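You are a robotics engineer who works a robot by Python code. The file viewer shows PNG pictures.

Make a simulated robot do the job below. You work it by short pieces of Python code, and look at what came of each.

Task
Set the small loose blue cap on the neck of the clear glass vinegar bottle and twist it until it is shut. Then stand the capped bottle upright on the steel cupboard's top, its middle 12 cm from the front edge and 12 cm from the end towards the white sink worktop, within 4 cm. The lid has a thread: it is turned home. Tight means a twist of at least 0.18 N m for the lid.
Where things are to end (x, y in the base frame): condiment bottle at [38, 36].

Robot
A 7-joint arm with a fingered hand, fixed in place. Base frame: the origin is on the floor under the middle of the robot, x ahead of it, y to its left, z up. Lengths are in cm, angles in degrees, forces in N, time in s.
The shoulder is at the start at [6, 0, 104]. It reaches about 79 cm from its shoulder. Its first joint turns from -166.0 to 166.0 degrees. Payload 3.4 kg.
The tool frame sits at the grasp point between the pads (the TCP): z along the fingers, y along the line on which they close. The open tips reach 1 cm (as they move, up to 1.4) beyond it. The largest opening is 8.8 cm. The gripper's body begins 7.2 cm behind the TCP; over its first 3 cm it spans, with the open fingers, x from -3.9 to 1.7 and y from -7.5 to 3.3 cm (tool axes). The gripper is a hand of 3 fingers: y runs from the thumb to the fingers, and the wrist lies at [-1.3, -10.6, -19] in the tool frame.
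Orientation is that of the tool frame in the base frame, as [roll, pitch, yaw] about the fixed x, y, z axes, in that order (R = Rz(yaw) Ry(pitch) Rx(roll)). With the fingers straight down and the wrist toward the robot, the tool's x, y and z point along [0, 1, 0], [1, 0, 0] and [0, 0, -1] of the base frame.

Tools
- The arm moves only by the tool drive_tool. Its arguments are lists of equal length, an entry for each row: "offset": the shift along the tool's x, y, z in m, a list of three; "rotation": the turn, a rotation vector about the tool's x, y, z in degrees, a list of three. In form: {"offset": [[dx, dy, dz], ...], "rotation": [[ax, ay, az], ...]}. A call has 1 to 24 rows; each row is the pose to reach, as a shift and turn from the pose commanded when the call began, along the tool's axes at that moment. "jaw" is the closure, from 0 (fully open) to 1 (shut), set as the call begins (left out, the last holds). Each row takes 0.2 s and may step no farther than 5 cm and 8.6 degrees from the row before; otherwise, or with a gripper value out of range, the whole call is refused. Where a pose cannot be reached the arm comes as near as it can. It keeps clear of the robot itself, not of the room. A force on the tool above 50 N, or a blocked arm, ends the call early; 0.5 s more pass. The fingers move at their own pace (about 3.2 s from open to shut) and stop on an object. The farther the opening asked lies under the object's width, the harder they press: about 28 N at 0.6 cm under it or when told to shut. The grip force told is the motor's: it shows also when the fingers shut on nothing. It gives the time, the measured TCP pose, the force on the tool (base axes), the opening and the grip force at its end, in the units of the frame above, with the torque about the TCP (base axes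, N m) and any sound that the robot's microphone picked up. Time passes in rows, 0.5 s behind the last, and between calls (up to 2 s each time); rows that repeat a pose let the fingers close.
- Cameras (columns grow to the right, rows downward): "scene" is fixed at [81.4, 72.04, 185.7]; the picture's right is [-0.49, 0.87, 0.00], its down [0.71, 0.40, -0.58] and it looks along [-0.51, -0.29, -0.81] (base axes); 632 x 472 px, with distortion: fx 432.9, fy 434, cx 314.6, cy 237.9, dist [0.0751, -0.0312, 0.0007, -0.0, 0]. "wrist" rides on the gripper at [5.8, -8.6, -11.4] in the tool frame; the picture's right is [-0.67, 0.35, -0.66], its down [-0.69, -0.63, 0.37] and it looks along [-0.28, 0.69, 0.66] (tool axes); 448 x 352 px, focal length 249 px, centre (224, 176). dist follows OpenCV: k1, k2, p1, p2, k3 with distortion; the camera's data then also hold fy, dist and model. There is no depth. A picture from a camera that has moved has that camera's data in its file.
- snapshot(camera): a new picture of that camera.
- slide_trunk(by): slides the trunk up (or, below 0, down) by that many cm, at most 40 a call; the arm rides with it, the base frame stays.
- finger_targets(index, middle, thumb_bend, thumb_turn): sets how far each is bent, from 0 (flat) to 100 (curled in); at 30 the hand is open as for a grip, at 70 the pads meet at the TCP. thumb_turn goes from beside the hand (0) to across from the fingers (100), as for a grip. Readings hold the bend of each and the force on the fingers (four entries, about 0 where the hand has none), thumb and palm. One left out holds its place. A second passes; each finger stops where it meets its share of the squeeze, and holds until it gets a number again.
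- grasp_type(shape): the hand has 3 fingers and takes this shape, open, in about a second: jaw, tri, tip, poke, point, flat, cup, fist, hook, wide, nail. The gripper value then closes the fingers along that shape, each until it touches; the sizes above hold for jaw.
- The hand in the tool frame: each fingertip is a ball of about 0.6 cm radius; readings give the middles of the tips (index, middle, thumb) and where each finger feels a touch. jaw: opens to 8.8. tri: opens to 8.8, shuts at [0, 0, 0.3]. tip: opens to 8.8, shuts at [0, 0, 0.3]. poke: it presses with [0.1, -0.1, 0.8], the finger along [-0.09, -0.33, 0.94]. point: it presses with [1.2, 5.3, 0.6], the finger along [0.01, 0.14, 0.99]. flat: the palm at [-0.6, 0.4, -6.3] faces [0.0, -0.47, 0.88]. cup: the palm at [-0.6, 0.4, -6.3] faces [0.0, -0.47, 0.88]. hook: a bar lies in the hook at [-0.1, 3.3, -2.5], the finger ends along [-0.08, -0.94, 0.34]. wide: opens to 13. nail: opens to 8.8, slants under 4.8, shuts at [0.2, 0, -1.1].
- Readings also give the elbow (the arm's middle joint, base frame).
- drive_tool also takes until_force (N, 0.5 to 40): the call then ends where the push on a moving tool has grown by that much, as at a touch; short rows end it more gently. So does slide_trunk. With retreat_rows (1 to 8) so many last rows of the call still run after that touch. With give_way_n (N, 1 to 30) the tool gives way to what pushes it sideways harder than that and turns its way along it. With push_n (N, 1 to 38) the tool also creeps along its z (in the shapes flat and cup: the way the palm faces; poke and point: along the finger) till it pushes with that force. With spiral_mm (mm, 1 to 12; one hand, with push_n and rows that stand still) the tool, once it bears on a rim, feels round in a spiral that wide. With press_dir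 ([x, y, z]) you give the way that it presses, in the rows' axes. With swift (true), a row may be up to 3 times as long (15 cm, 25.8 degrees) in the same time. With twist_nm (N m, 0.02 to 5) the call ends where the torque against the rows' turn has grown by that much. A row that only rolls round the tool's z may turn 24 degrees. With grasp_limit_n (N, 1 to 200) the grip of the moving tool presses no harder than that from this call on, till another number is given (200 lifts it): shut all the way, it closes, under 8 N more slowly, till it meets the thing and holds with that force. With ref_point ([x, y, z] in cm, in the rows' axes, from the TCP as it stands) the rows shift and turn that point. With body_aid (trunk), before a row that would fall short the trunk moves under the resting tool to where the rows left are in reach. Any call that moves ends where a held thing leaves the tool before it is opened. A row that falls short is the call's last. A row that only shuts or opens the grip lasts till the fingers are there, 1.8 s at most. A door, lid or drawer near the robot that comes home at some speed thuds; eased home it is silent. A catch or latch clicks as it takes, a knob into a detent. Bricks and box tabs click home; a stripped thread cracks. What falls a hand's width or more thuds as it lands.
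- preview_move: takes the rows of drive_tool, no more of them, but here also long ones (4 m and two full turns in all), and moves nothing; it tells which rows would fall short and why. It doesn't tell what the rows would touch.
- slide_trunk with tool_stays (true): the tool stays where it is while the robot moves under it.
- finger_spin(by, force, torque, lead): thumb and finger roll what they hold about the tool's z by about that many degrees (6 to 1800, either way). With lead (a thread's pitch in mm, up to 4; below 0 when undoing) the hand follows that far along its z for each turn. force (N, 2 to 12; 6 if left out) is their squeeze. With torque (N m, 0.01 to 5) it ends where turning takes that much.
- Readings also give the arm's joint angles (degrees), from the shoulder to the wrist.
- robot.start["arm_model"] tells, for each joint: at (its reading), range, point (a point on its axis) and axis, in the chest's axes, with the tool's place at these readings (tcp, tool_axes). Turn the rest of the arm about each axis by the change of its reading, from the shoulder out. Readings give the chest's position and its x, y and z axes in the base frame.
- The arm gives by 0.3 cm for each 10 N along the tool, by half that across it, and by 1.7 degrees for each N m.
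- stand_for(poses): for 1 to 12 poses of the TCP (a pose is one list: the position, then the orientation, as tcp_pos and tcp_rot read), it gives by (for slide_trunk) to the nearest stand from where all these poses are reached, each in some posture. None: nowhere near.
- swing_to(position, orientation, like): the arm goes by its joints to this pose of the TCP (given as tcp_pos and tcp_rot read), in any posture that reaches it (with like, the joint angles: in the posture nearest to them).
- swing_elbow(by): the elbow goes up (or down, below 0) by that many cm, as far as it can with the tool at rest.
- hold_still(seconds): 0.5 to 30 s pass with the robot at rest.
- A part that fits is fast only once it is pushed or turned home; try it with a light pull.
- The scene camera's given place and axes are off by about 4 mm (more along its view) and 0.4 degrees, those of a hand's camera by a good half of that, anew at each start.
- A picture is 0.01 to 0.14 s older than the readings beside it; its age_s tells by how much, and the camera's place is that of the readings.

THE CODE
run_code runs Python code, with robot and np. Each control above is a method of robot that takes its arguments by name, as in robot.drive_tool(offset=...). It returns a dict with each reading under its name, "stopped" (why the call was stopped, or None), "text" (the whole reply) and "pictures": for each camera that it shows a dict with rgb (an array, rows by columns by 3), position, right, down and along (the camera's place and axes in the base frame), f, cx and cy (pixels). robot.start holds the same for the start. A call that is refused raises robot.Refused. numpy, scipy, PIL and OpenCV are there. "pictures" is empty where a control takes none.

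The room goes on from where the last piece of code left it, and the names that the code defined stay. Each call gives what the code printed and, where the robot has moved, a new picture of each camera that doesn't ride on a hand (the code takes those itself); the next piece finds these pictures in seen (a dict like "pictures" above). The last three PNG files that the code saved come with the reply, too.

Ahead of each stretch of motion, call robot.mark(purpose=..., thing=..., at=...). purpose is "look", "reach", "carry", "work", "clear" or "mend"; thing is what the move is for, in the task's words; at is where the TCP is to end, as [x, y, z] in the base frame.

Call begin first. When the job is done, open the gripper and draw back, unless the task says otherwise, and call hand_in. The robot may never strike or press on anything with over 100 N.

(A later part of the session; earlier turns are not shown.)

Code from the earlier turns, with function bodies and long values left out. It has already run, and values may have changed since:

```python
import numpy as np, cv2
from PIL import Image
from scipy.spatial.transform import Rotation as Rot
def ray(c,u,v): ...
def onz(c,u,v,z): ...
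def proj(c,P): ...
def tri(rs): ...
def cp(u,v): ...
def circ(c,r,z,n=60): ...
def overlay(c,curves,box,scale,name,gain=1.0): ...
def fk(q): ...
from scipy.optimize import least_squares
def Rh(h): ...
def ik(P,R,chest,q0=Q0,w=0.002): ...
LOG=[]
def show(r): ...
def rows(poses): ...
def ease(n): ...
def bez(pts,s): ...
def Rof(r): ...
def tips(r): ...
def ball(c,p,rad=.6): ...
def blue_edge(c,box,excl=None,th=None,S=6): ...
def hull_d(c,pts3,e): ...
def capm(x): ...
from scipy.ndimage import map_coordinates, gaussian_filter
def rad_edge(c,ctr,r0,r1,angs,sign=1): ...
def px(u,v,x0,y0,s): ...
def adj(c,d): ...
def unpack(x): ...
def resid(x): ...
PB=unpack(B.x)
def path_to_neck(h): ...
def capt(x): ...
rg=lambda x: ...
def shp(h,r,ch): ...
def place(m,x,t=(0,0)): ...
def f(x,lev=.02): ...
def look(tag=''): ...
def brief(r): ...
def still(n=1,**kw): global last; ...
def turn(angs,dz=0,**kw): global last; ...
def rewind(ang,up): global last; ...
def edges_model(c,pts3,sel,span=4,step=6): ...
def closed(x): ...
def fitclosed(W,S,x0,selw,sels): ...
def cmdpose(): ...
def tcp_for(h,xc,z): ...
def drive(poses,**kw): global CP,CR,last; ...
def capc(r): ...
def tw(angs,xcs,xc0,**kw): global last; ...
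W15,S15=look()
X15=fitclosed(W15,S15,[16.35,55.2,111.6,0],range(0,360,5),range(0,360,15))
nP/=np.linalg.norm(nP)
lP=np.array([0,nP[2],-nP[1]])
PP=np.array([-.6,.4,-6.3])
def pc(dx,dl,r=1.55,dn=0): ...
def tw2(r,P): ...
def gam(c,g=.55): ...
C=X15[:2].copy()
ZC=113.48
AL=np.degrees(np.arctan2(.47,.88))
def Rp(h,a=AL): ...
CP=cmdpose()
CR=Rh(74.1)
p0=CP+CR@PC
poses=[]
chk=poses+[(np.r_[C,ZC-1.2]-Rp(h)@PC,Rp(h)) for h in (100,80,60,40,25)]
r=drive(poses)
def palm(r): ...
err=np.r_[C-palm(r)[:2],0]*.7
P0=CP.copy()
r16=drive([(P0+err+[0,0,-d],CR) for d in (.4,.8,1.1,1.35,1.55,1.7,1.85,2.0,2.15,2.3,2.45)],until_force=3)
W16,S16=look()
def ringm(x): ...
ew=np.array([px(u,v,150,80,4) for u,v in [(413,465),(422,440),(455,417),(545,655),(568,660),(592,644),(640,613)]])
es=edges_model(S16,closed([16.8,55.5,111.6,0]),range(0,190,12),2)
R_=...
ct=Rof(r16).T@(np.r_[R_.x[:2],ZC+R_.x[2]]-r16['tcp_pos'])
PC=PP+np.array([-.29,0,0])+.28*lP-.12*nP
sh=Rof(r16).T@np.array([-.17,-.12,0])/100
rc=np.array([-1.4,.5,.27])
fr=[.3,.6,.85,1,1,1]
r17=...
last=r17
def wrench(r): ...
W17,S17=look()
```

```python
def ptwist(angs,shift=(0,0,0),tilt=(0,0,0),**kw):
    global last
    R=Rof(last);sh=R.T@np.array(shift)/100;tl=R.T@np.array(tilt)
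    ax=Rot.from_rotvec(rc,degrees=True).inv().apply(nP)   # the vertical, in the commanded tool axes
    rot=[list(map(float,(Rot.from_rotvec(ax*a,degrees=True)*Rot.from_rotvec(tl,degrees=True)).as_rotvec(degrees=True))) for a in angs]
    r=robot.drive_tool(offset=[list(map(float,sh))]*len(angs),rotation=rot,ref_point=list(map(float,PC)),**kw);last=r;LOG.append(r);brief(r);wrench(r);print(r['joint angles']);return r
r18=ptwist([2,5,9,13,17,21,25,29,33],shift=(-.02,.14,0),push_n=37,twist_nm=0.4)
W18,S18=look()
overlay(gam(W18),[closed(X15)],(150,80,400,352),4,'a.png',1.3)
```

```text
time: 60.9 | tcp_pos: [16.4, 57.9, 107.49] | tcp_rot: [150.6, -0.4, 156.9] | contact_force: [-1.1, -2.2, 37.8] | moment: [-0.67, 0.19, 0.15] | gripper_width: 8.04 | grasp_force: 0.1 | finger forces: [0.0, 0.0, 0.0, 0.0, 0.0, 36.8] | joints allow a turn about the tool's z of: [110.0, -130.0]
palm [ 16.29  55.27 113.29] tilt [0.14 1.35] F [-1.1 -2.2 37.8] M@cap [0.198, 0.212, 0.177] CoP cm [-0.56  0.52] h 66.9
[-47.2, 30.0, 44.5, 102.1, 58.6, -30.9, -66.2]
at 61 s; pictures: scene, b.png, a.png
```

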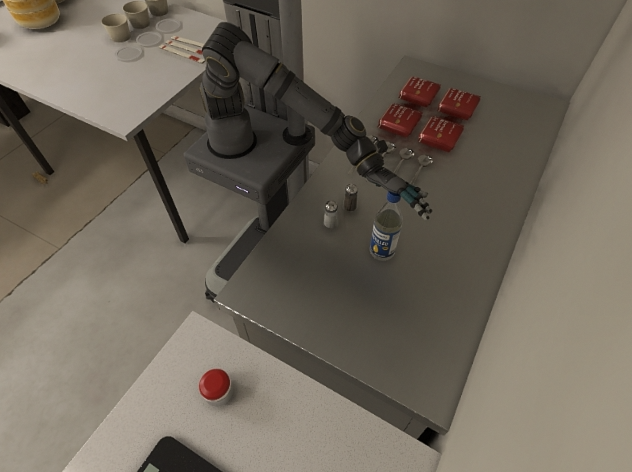

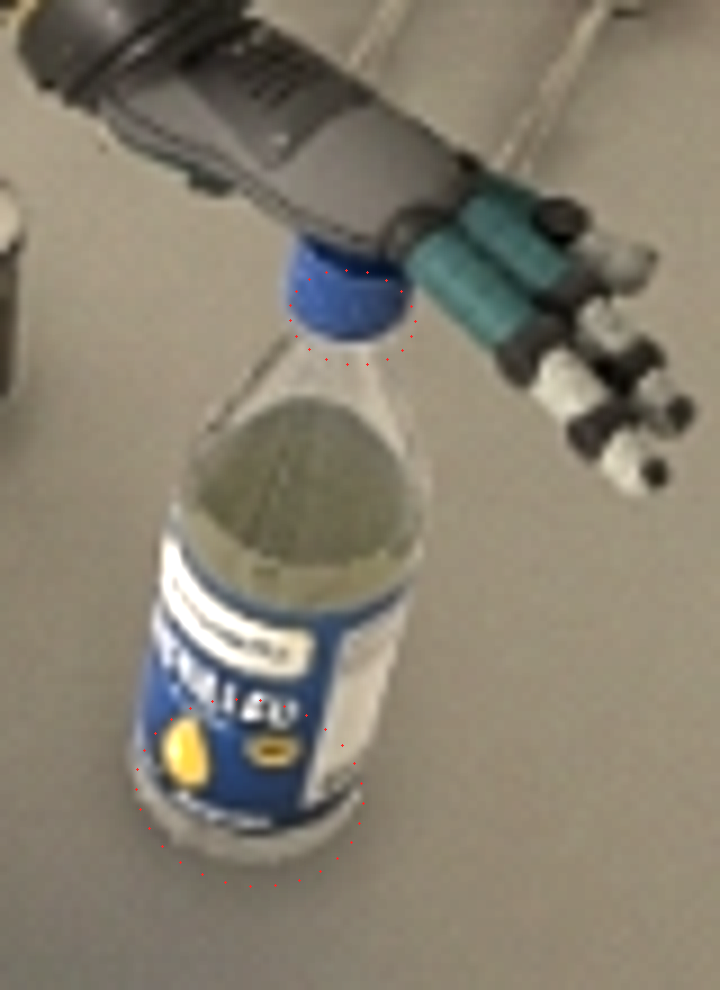

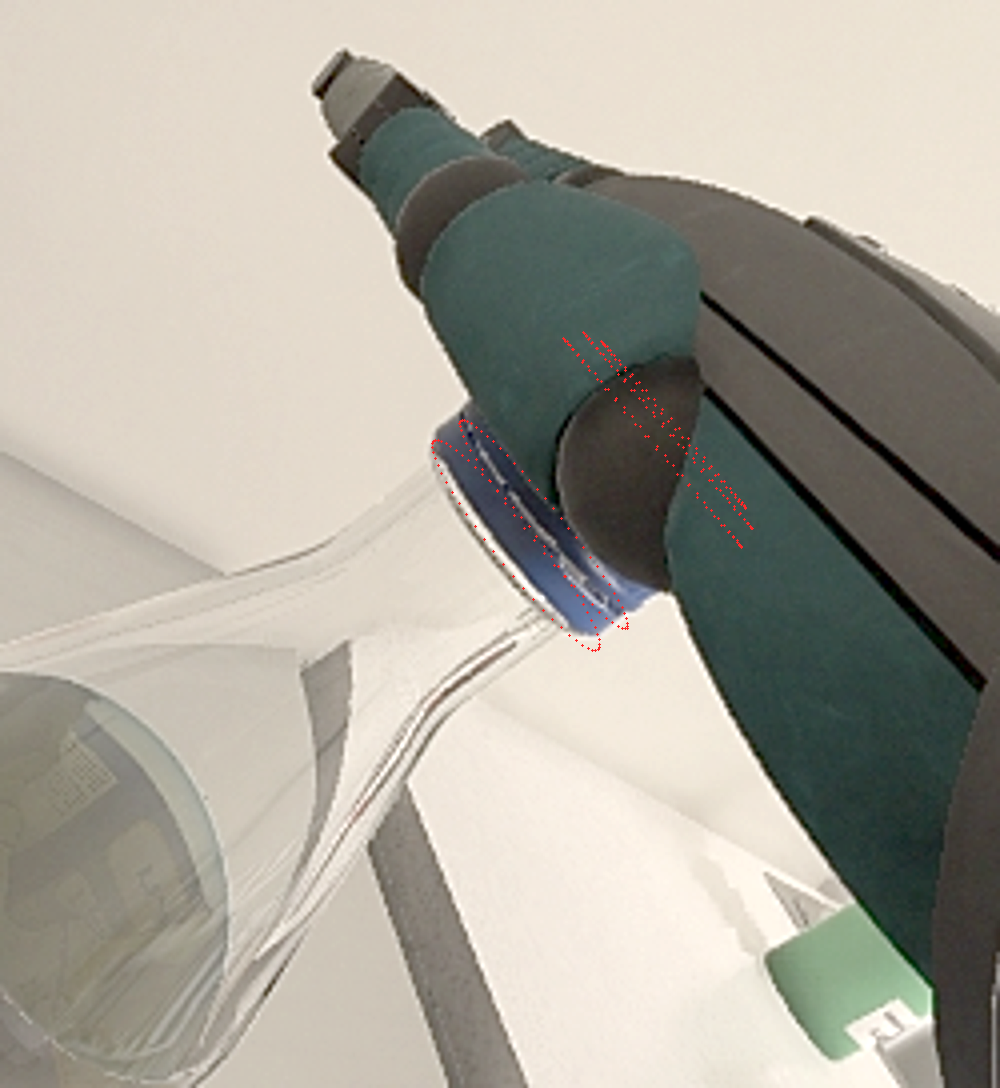

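```python
def unwrap(S,c,z0=92.2,z1=101.5,angs=np.arange(-45,75,.5)):
    zs=np.arange(z0,z1,.15);A,Z=np.meshgrid(np.radians(angs),zs)
    P=np.stack([c[0]+3.33*np.cos(A),c[1]+3.33*np.sin(A),Z],-1).reshape(-1,3);p=proj(S,P)
    im=gaussian_filter(S['rgb'].astype(float),(.6,.6,0))
    return np.stack([map_coordinates(im[...,k],[p[:,1],p[:,0]],order=1).reshape(A.shape) for k in range(3)],-1)
def spin(Sa,ca,Sb,cb,rng=np.arange(-10,60,.5)):
    best=[]
    for d in rng:
        an=np.arange(-40+max(d,0),70+min(d,0),1.)
        a=unwrap(Sa,ca,angs=an);b=unwrap(Sb,cb,angs=an-d);best.append(np.corrcoef(a.ravel(),b.ravel())[0,1])
    i=int(np.argmax(best));return rng[i],round(best[i],3)
print('spin',spin(S17,C,S18,C))
def capS(S,x0):
    es=edges_model(S,closed([*x0,111.6,0]),range(0,190,8),2)
    return least_squares(lambda x:hull_d(S,closed([*x,111.6,0]),es),x0,loss='soft_l1',f_scale=.3).x
for S in (S15,S16,S17,S18): print(capS(S,[16.5,55.35]))
ims=[np.array(Image.fromarray(gam(W)['rgb'][170:255,245:325]).resize((560,595),Image.BICUBIC)) for W in (W16,W17,W18)]
Image.fromarray(np.clip(np.hstack(ims)*1.3,0,255).astype(np.uint8)).save('a.png')
```

```text
spin (np.float64(5.5), np.float64(0.987))
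[16.49 55.3 ]
[16.75 55.46]
[16.53 55.24]
[16.48 55.32]
at 61 s; pictures: a.png
```

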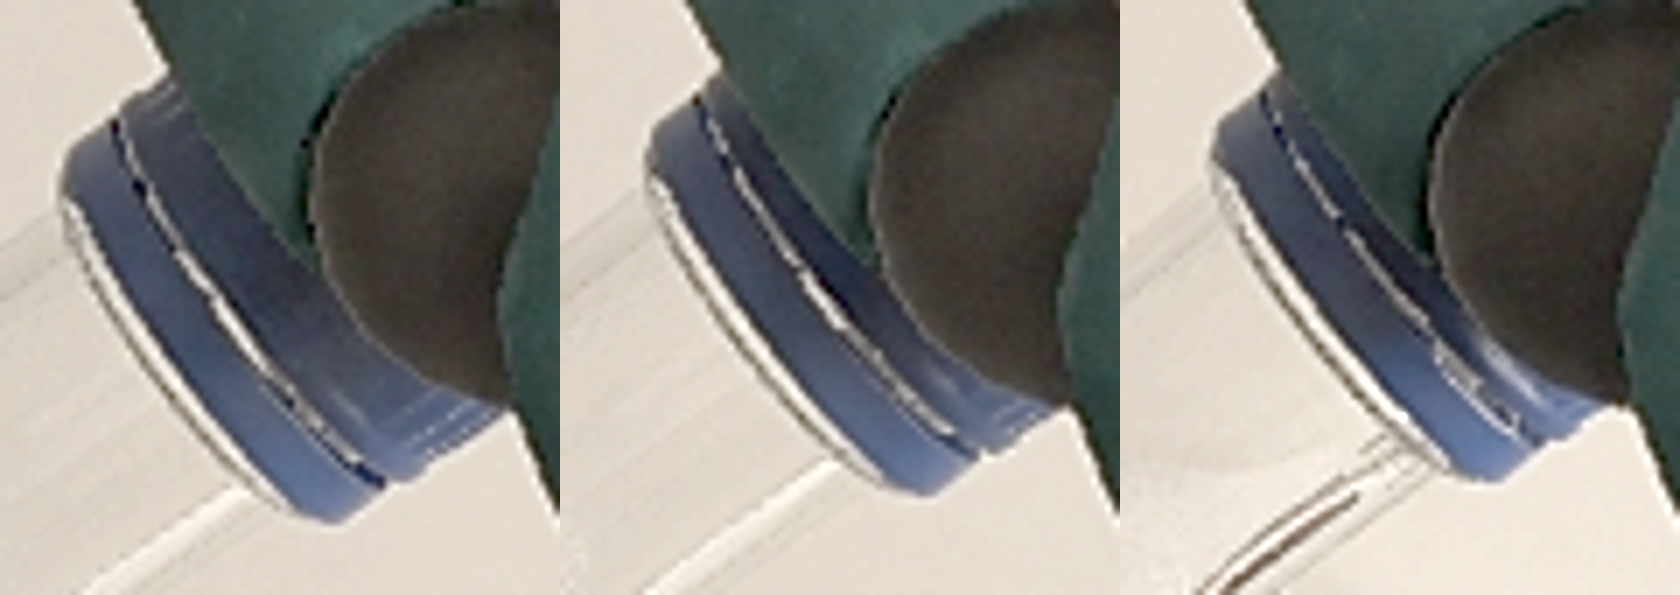

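```python
PC=PC+Rof(r18).T@np.array([.13,.04,0])
r19=ptwist([3,7,11,15,19,23,27],shift=(0,-.04,0),tilt=(-.5,0,0),push_n=38,twist_nm=0.25)
W19,S19=look()
print('spin',spin(S18,C,S19,C),capS(S19,[16.5,55.35]))
overlay(gam(W19),[closed(X15)],(150,80,400,352),4,'a.png',1.3)
```

```text
time: 62.9 | tcp_pos: [17.4, 57.64, 107.41] | tcp_rot: [151.3, -0.9, 130.2] | contact_force: [-1.7, -1.2, 36.7] | moment: [-0.52, 0.44, 0.22] | gripper_width: 8.04 | grasp_force: 0.0 | finger forces: [0.1, 0.0, 0.0, 0.1, 0.1, 36.7] | joints allow a turn about the tool's z of: [70.0, -50.0]
palm [ 16.34  55.32 113.23] tilt [-0.13  1.07] F [-1.7 -1.2 36.7] M@cap [0.261, 0.149, 0.247] CoP cm [-0.41  0.71] h 40.2
[-60.6, 38.1, 42.6, 89.6, 76.9, -61.7, -70.6]
spin (np.float64(15.0), np.float64(0.972)) [16.46 55.41]
at 63 s; pictures: scene, b.png, a.png
```

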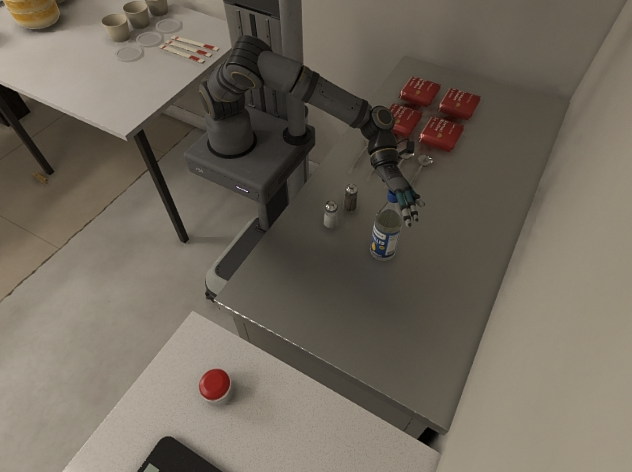

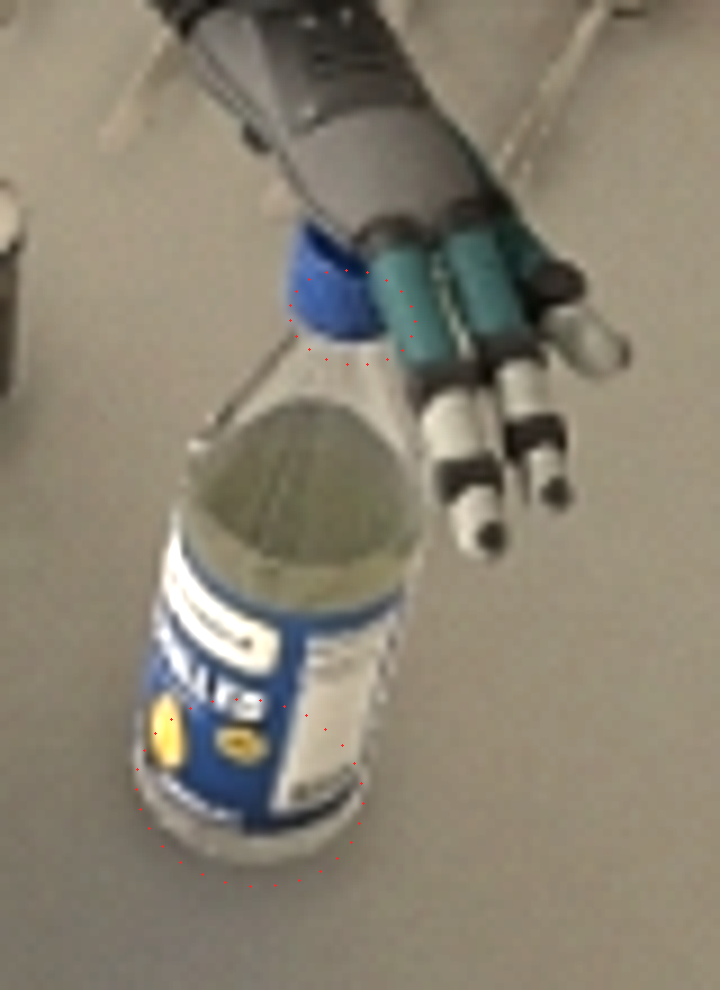

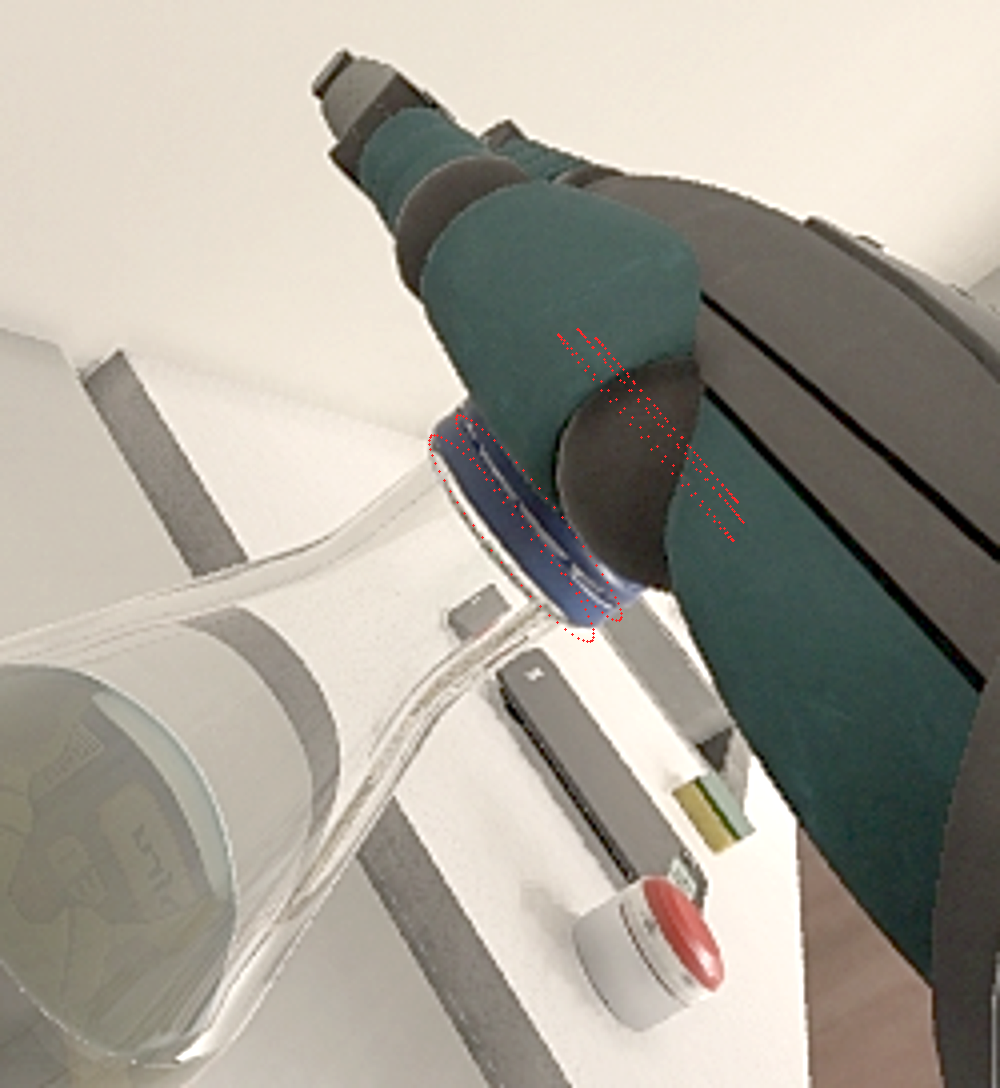

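```python
PC=PC+Rof(r19).T@np.array([.08,.06,0])
r20=ptwist([4,8,12],shift=(0,0,0),push_n=38,twist_nm=0.25)
W20,S20=look()
print('spin',spin(S19,C,S20,C),capS(S20,[16.5,55.35]))
overlay(gam(W20),[],(150,80,400,352),4,'a.png',1.3)
```

```text
time: 64.0 | tcp_pos: [17.85, 57.39, 107.41] | tcp_rot: [151.1, -0.9, 118.4] | contact_force: [-2.0, -0.9, 39.1] | moment: [-0.44, 0.58, 0.18] | gripper_width: 8.04 | grasp_force: 0.0 | finger forces: [0.0, 0.0, 0.0, 0.0, 0.1, 38.2] | joints allow a turn about the tool's z of: [50.0, -70.0]
palm [ 16.41  55.37 113.23] tilt [0.27 1.17] F [-2.  -0.9 39.1] M@cap [0.297, 0.133, 0.207] CoP cm [-0.34  0.76] h 28.4
[-66.9, 43.8, 40.9, 79.9, 80.7, -74.4, -70.6]
spin (np.float64(9.5), np.float64(0.985)) [16.54 55.51]
at 64 s; pictures: scene, b.png, a.png
```

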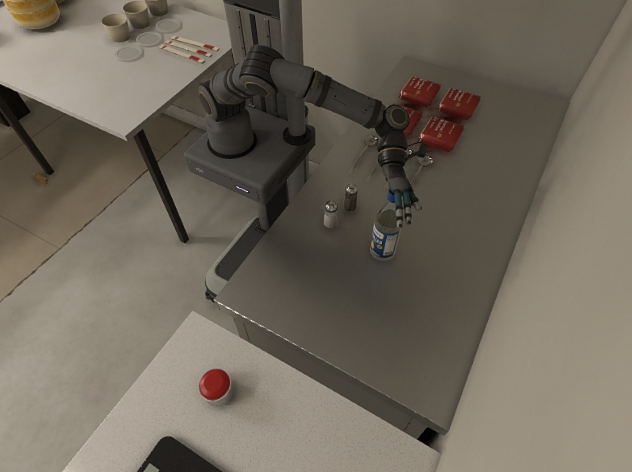

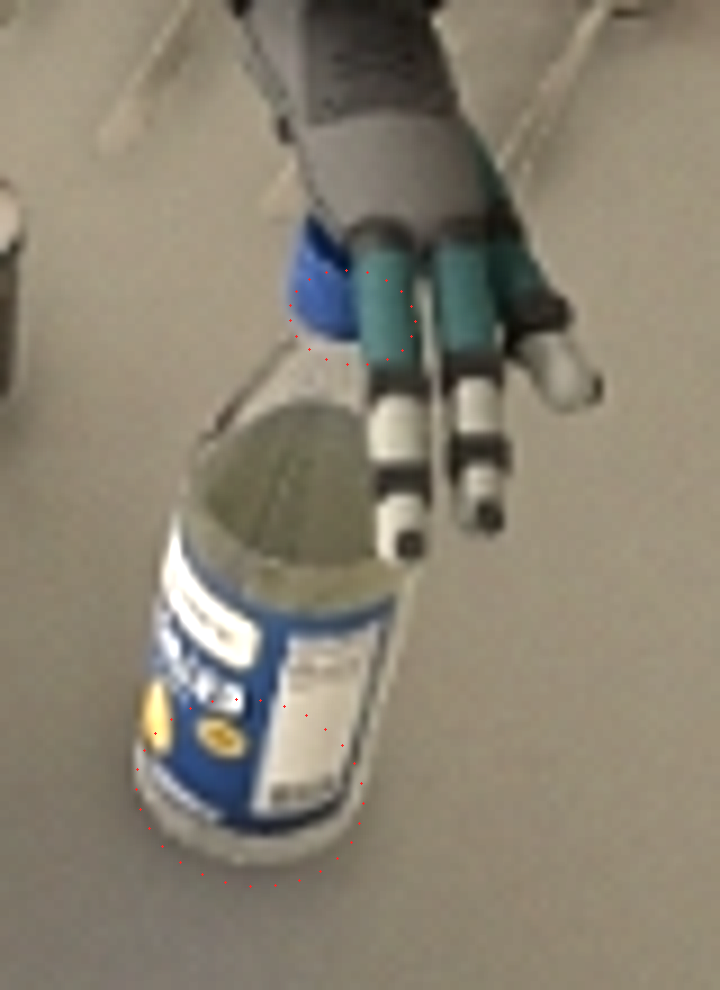

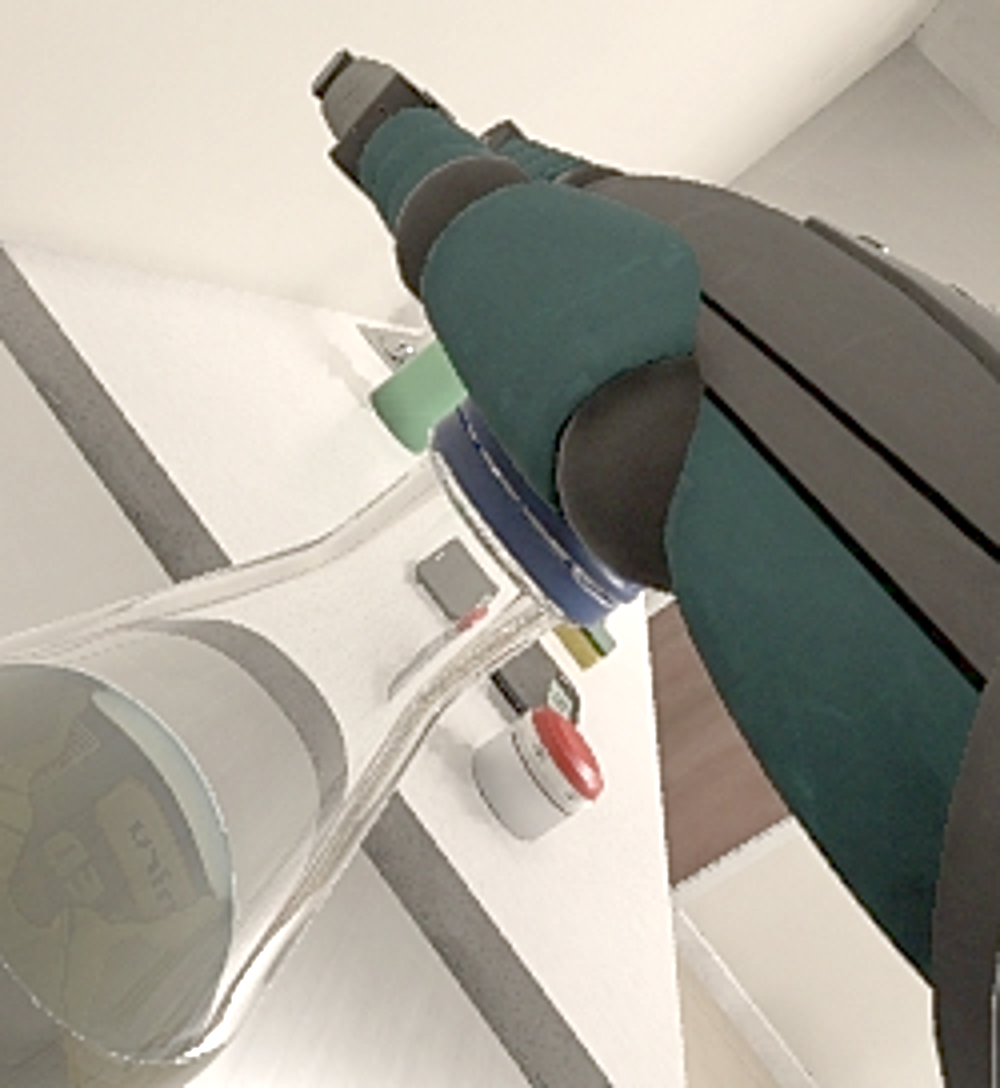

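```python
PC=PC+Rof(r20).T@np.array([.03,.03,0])
r21=ptwist([2,6,10,14],shift=(-.07,-.1,-.17),twist_nm=0.25)
W21,S21=look()
print('spin',spin(S20,C,S21,C),capS(S21,[16.5,55.35]))
overlay(gam(W21),[],(150,80,400,352),4,'a.png',1.3)
```

```text
time: 65.2 | tcp_pos: [18.38, 56.79, 107.37] | tcp_rot: [151.5, -0.8, 104.0] | contact_force: [-0.5, 0.4, 43.6] | moment: [-0.38, 0.78, 0.11] | gripper_width: 8.04 | grasp_force: 0.0 | finger forces: [0.0, 0.0, 0.0, 0.1, 0.0, 43.7] | joints allow a turn about the tool's z of: [30.0, -90.0]
palm [ 16.56  55.23 113.2 ] tilt [0.19 0.87] F [-0.5  0.4 43.6] M@cap [0.322, 0.014, 0.125] CoP cm [-0.03  0.74] h 14.0
[-74.3, 52.1, 38.5, 64.3, 84.2, -88.2, -71.5]
spin (np.float64(16.0), np.float64(0.98)) [16.57 55.24]
at 65 s; pictures: scene, b.png, a.png
```

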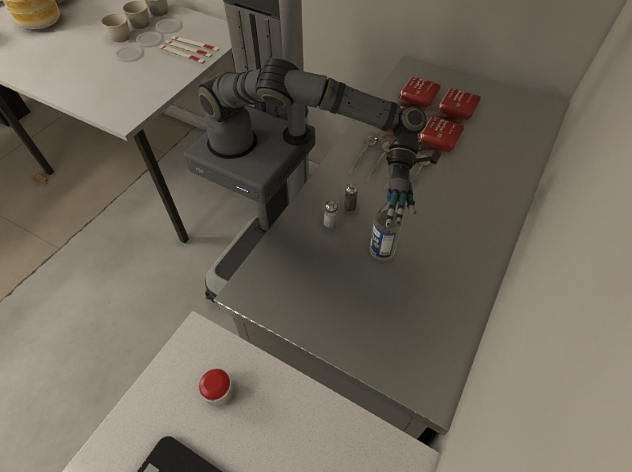

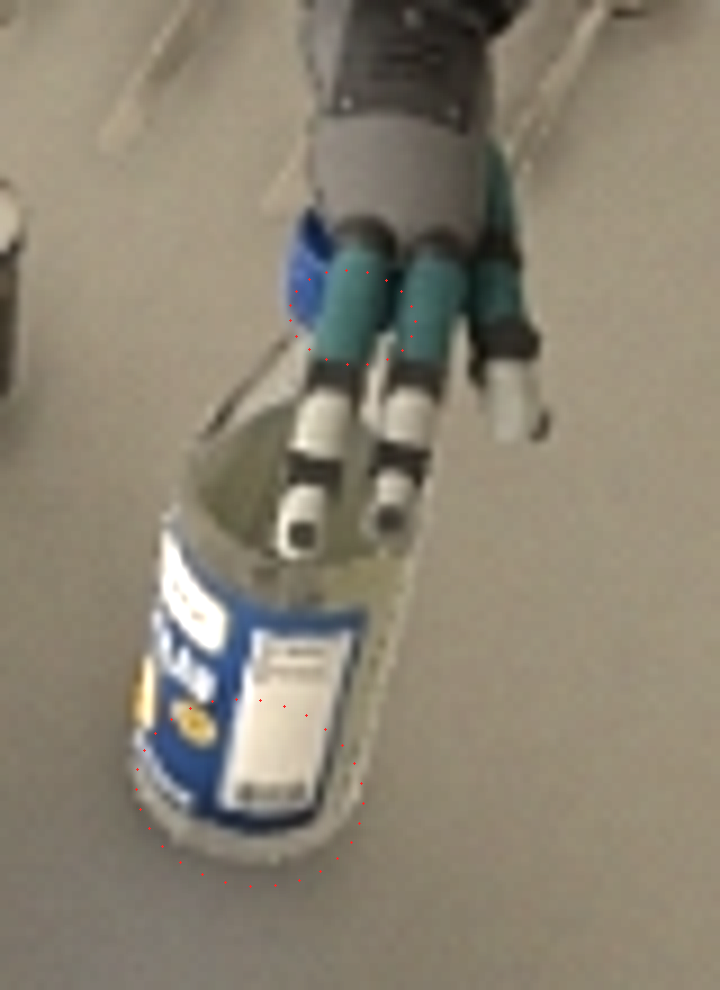

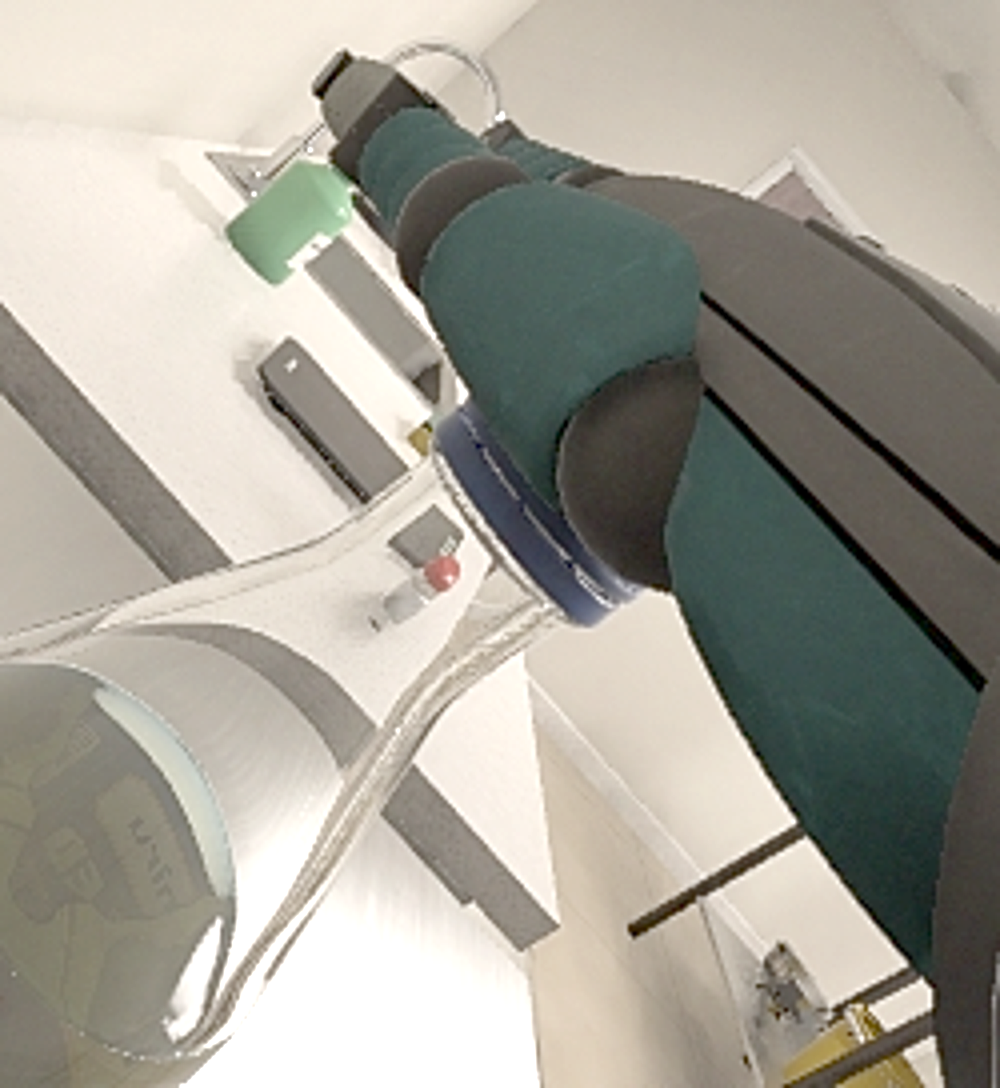

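```python
C=np.array([16.52,55.27])
Rm=Rof(r21)
CR=Rot.from_rotvec(-1.7*np.array(r21['moment']),degrees=True).as_matrix()@Rm   # commanded = measured less the give
t=robot.preview_move(offset=[[0,0,0]],rotation=[[0,0,0]])['text']
def ptips(off):
    t=robot.preview_move(offset=[list(map(float,off))],rotation=[[0,0,0]])['text'];i=t.index('[[');return np.array(eval(t[i:t.index(']]',i)+2]))
def cmdfull():
    T0=ptips([0,0,0]);A=np.stack([(T0-ptips(-.2*e)).mean(0)/20 for e in np.eye(3)],1)
    U,_,V=np.linalg.svd(A);R=U@V;return (T0-np.array(last['fingertips'])@R.T).mean(0),R,np.linalg.norm(A-R)
p_,R_,e_=cmdfull();print(p_,Rot.from_matrix(R_).as_euler('xyz',degrees=True),e_,Rot.from_matrix(CR).as_euler('xyz',degrees=True))
assert e_<.03
CP,CR=p_,R_
from scipy.spatial.transform import Slerp
H=55;Pend=tcp_for(H,-.15,115.7)
p0=CP+CR@PC;pe=Pend+Rh(H)@PC
sl=Slerp([0,1],Rot.from_matrix([CR,Rh(H)]))
poses=[(CP+[0,0,d],CR) for d in (.5,1.1,1.8,2.7)]
for s in np.cumsum([3,6,8,8,8,8,6,3])/50:
    R=sl(min(s,1)).as_matrix();p=bez([p0+[0,0,2.7],p0+[0,0,7.5],pe],s);poses.append((p-R@PC,R))
print(robot.preview_move(**rows(poses))['text'])
robot.mark(purpose='reach',thing='capped vinegar bottle',at=[float(v) for v in tcp_for(H,-.15,112.7)])
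r=drive(poses)
assert not r['stopped']
r=robot.grasp_type(shape='jaw');last=r;brief(r);print(r['bend'])
W22,S22=look()
X22=fitclosed(W22,S22,[16.5,55.27,111.55,0],range(100,360,5),range(0,360,15));print(X22)
overlay(gam(W22),[],(130,190,230,280),10,'c.png',1.2)
```

```text
[ 18.45  57.07 105.34] [150.95  -0.28 103.86] 0.0018514169090460251 [150.06  -1.11 103.84]
every row is in reach
fingertips at the last pose, as now bent (base frame): [[20.2, 62.5, 117.7], [22.3, 62.1, 117.3], [16.4, 61.2, 119.7]]
time: 68.2 | tcp_pos: [16.46, 55.35, 115.78] | tcp_rot: [179.8, 0.0, 145.2] | contact_force: [0.5, 0.0, 0.0] | moment: [0.02, 0.02, -0.02] | gripper_width: 8.04 | grasp_force: 0.0 | finger forces: [0.0, 0.0, 0.1, 0.1, 0.0, 0.0] | joints allow a turn about the tool's z of: [40.0, -40.0]
time: 69.1 | tcp_pos: [16.47, 55.35, 115.75] | tcp_rot: [179.8, 0.0, 145.1] | contact_force: [0.1, -0.5, -0.5] | moment: [0.01, 0.0, -0.04] | gripper_width: 8.4 | grasp_force: 0.0 | finger forces: [0.0, 0.0, 0.0, 0.0, 0.1, 0.0]
[29.0, 29.0, 17.0, 87.0]
[ 16.58  55.24 111.57   0.03]
at 69 s; pictures: scene, a.png, b.png, c.png
```

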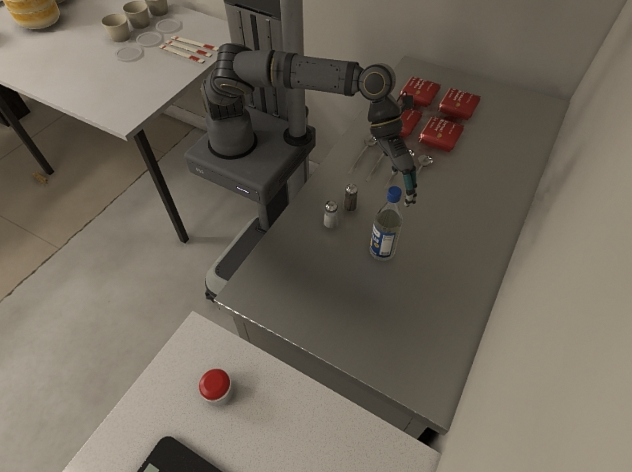

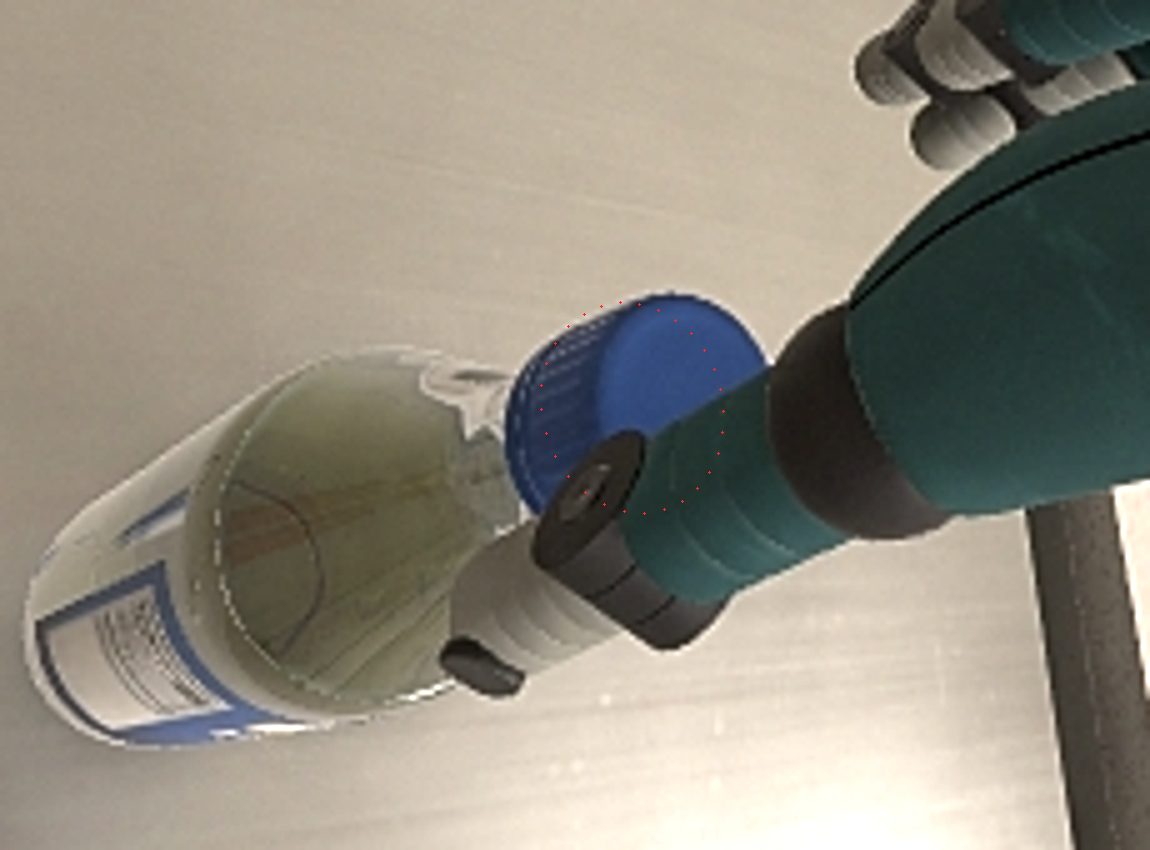

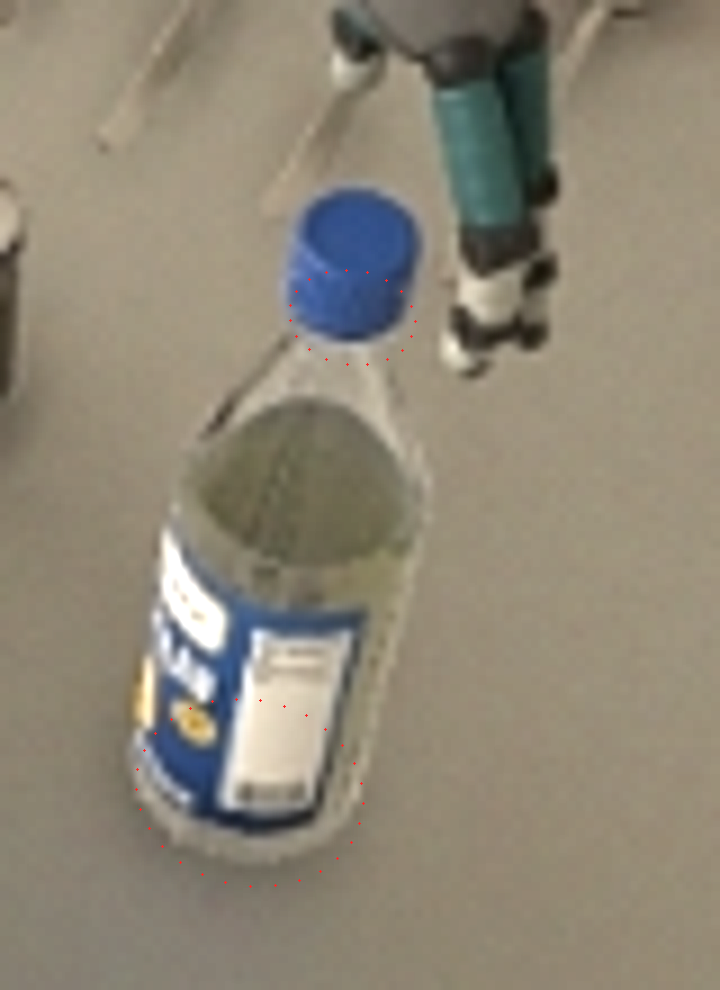

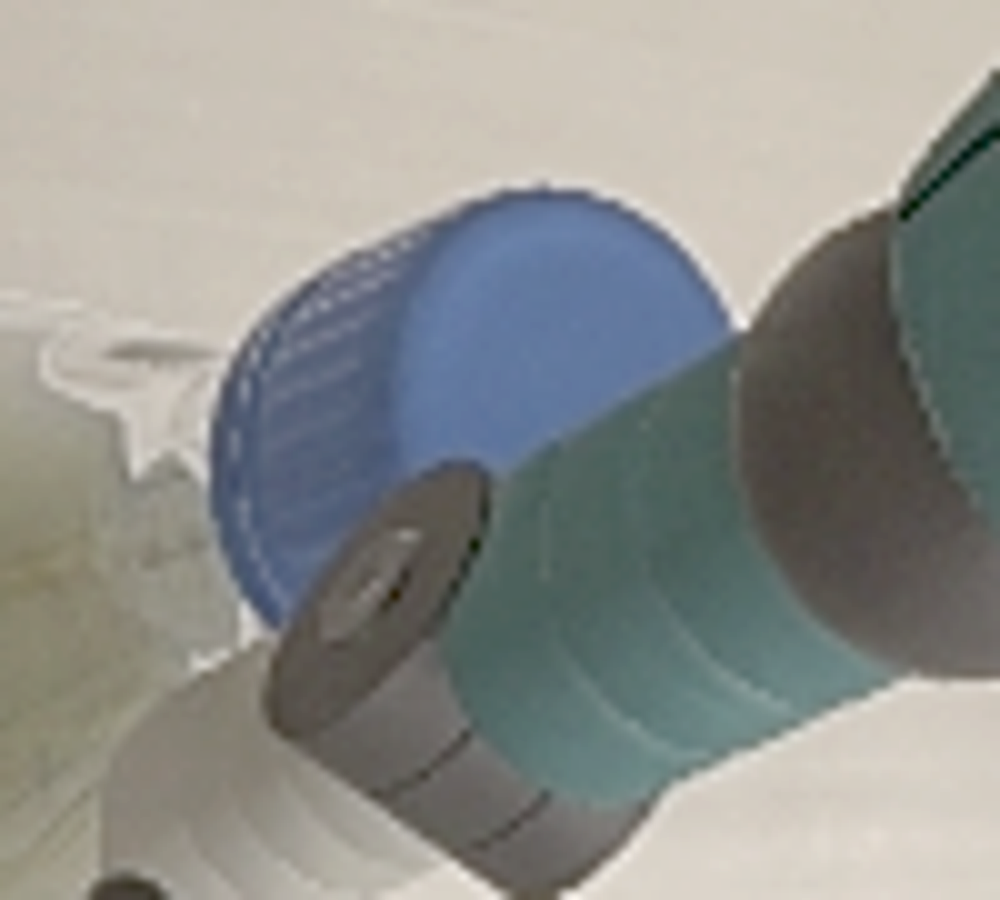

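```python
C=np.array([16.55,55.25]);P1=tcp_for(H,-.1,112.5);P0=CP.copy()
r=drive([(P0+(P1-P0)*s,CR) for s in ease(7)],jaw=0.5)
r=drive([(CP,CR)],jaw=1.0,grasp_limit_n=20);print(capc(r))
assert abs(capc(r)[0]+.1)<.35 and r['grasp_force']>15
zg=r['tcp_pos'][2]
robot.mark(purpose='carry',thing='capped vinegar bottle',at=[38.0,36.6,112.5])
P0=CP.copy()
r23=drive([(P0+[0,0,d],CR) for d in (.25,.7,1.3,1.8)]);print(capc(r23))
W23,S23=look()
```

```text
time: 70.9 | tcp_pos: [16.5, 55.32, 112.53] | tcp_rot: [179.8, 0.0, 145.1] | contact_force: [0.2, -0.1, -0.2] | moment: [0.01, 0.01, -0.01] | gripper_width: 4.34 | grasp_force: 0.2 | finger forces: [0.0, 0.0, 0.0, 0.0, 0.0, 0.0] | joints allow a turn about the tool's z of: [50.0, -40.0]
time: 72.7 | tcp_pos: [16.48, 55.3, 112.52] | tcp_rot: [179.8, 0.0, 145.1] | contact_force: [-0.3, 0.1, -0.4] | mean force: [0.14, -0.06, -0.11] | moment: [0.02, 0.02, 0.05] | gripper_width: 2.55 | grasp_force: 14.0 | finger forces: [8.6, 4.3, 0.0, 0.0, 12.8, 0.0] | touch: [[0.48, 1.41, 0.24], [-0.83, 1.34, 0.27], [-0.11, -1.68, 0.25]] | joints allow a turn about the tool's z of: [50.0, -40.0]
[-0.11 -0.06]
Traceback (most recent call last):
  File "code40", line 5, in <module>
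    assert abs(capc(r)[0]+.1)<.35 and r['grasp_force']>15
           ^^^^^^^^^^^^^^^^^^^^^^^^^^^^^^^^^^^^^^^^^^^^^^
AssertionError
at 73 s; pictures: scene
```

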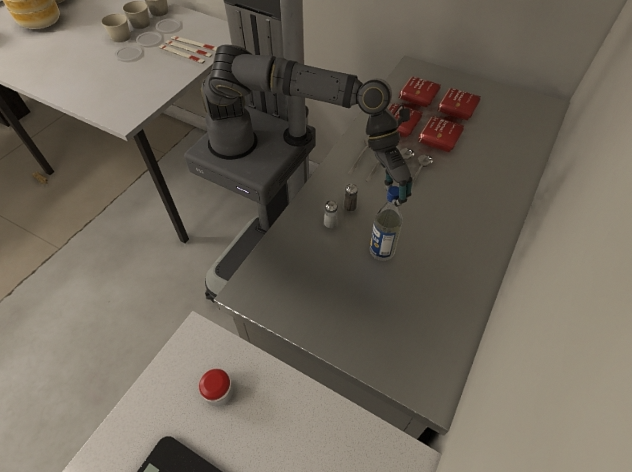

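```python
zg=r['tcp_pos'][2]
robot.mark(purpose='carry',thing='capped vinegar bottle',at=[38.0,36.6,112.5])
P0=CP.copy()
r23=drive([(P0+[0,0,d],CR) for d in (.1,.35,.8,1.35,1.8)]);print(capc(r23))
W23,S23=look()
x=fitclosed(W23,S23,[16.55,55.25,111.56,1.3],range(150,340,5),range(110,300,15));print(x,Rof(r23).T@(np.r_[x[:2],x[2]+x[3]+1.88]-r23['tcp_pos']))
```

```text
time: 74.2 | tcp_pos: [16.53, 55.51, 114.16] | tcp_rot: [179.7, 0.0, 145.2] | contact_force: [0.8, -0.5, -7.2] | moment: [0.0, 0.0, -0.01] | gripper_width: 2.13 | grasp_force: 19.3 | finger forces: [12.4, 5.8, 0.0, 0.0, 17.5, 0.0] | touch: [[0.33, 1.45, 0.31], [-0.86, 1.32, 0.29], [0.14, -1.74, 0.21]] | joints allow a turn about the tool's z of: [50.0, -40.0]
[-0.09 -0.09]
[ 16.46  55.39 110.99   2.03] [-0.01 -0.13 -0.75]
at 74 s; pictures: scene, a.png, b.png
```

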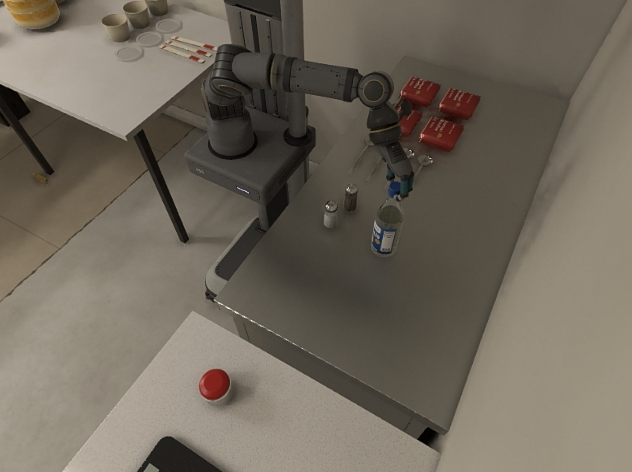

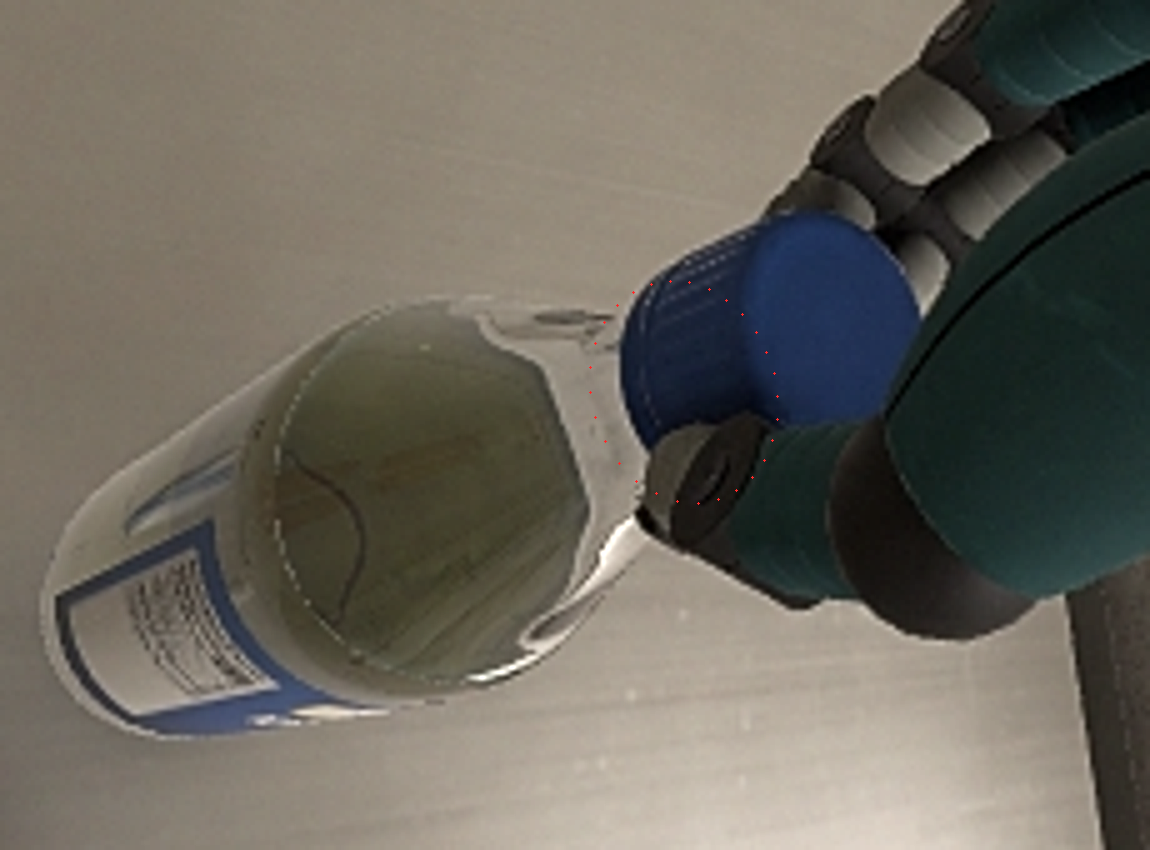

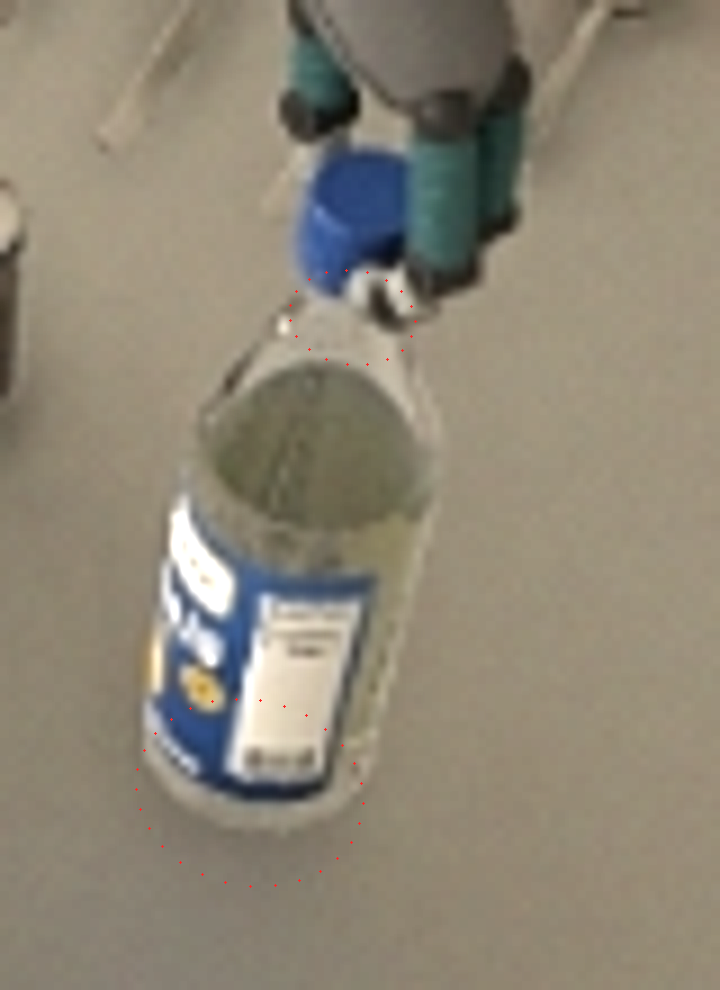

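```python
P0=CP.copy();G=np.array([37.95,36.6,P0[2]-.3])
t=np.arange(1,17)/16;ss=10*t**3-15*t**4+6*t**5
poses=[(P0+(G-P0)*s+[0,0,1.0*np.sin(np.pi*s)],Rh(H-6*s)) for s in ss]
pv=robot.preview_move(**rows(poses))['text'];print(pv);assert pv.startswith('every')
r=drive(poses);assert not r['stopped'] and r['contact_force'][2]<-5
r24=drive([(G-[0,0,d],CR) for d in (.35,.7,.95,1.15,1.3,1.45,1.6,1.75)],until_force=7)
def look2():
    w=robot.snapshot(camera='wrist')['pictures']['wrist'];s=robot.snapshot(camera='scene')['pictures']['scene']
    W=adj(w,PB['dw']);S=adj(s,PB['ds'])
    overlay(W,[circ([38,36.55],3.33,91.7,30)],(0,0,448,352),3,'a.png',1.6)
    overlay(S,[circ([38,36.55],1.55,111.2,20),circ([38,36.55],3.3,90,30)],(230,180,330,310),8,'b.png',1.9)
    return W,S
W24,S24=look2()
```

```text
every row is in reach
fingertips at the last pose, as now bent (base frame): [[38.8, 38.1, 113.7], [39.7, 37.2, 113.7], [36.7, 35.1, 113.8]]
time: 77.7 | tcp_pos: [38.2, 36.53, 113.93] | tcp_rot: [-179.9, 0.0, 138.9] | contact_force: [0.7, 0.0, -7.2] | moment: [0.04, 0.0, -0.01] | gripper_width: 2.08 | grasp_force: 20.6 | finger forces: [12.3, 5.8, 0.0, 0.0, 17.4, 0.1] | touch: [[0.45, 1.4, 0.27], [-0.8, 1.27, 0.33], [0.08, -1.69, 0.17]] | joints allow a turn about the tool's z of: [100.0, -20.0]
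time: 80.1 | tcp_pos: [38.02, 36.63, 112.68] | tcp_rot: [-180.0, 0.0, 138.8] | contact_force: [0.1, -0.1, -3.8] | moment: [0.01, -0.04, 0.03] | gripper_width: 2.07 | grasp_force: 20.5 | finger forces: [12.0, 6.8, 0.0, 0.0, 18.1, 0.0] | touch: [[0.35, 1.36, 0.33], [-0.76, 1.28, 0.3], [0.03, -1.77, 0.13]] | joints allow a turn about the tool's z of: [110.0, -20.0] | stopped in row 8: the force on the tool changed by as much as was asked; the commanded pose now lies on the row's line, as far along as the tool got
at 80 s; pictures: scene, a.png, b.png
```

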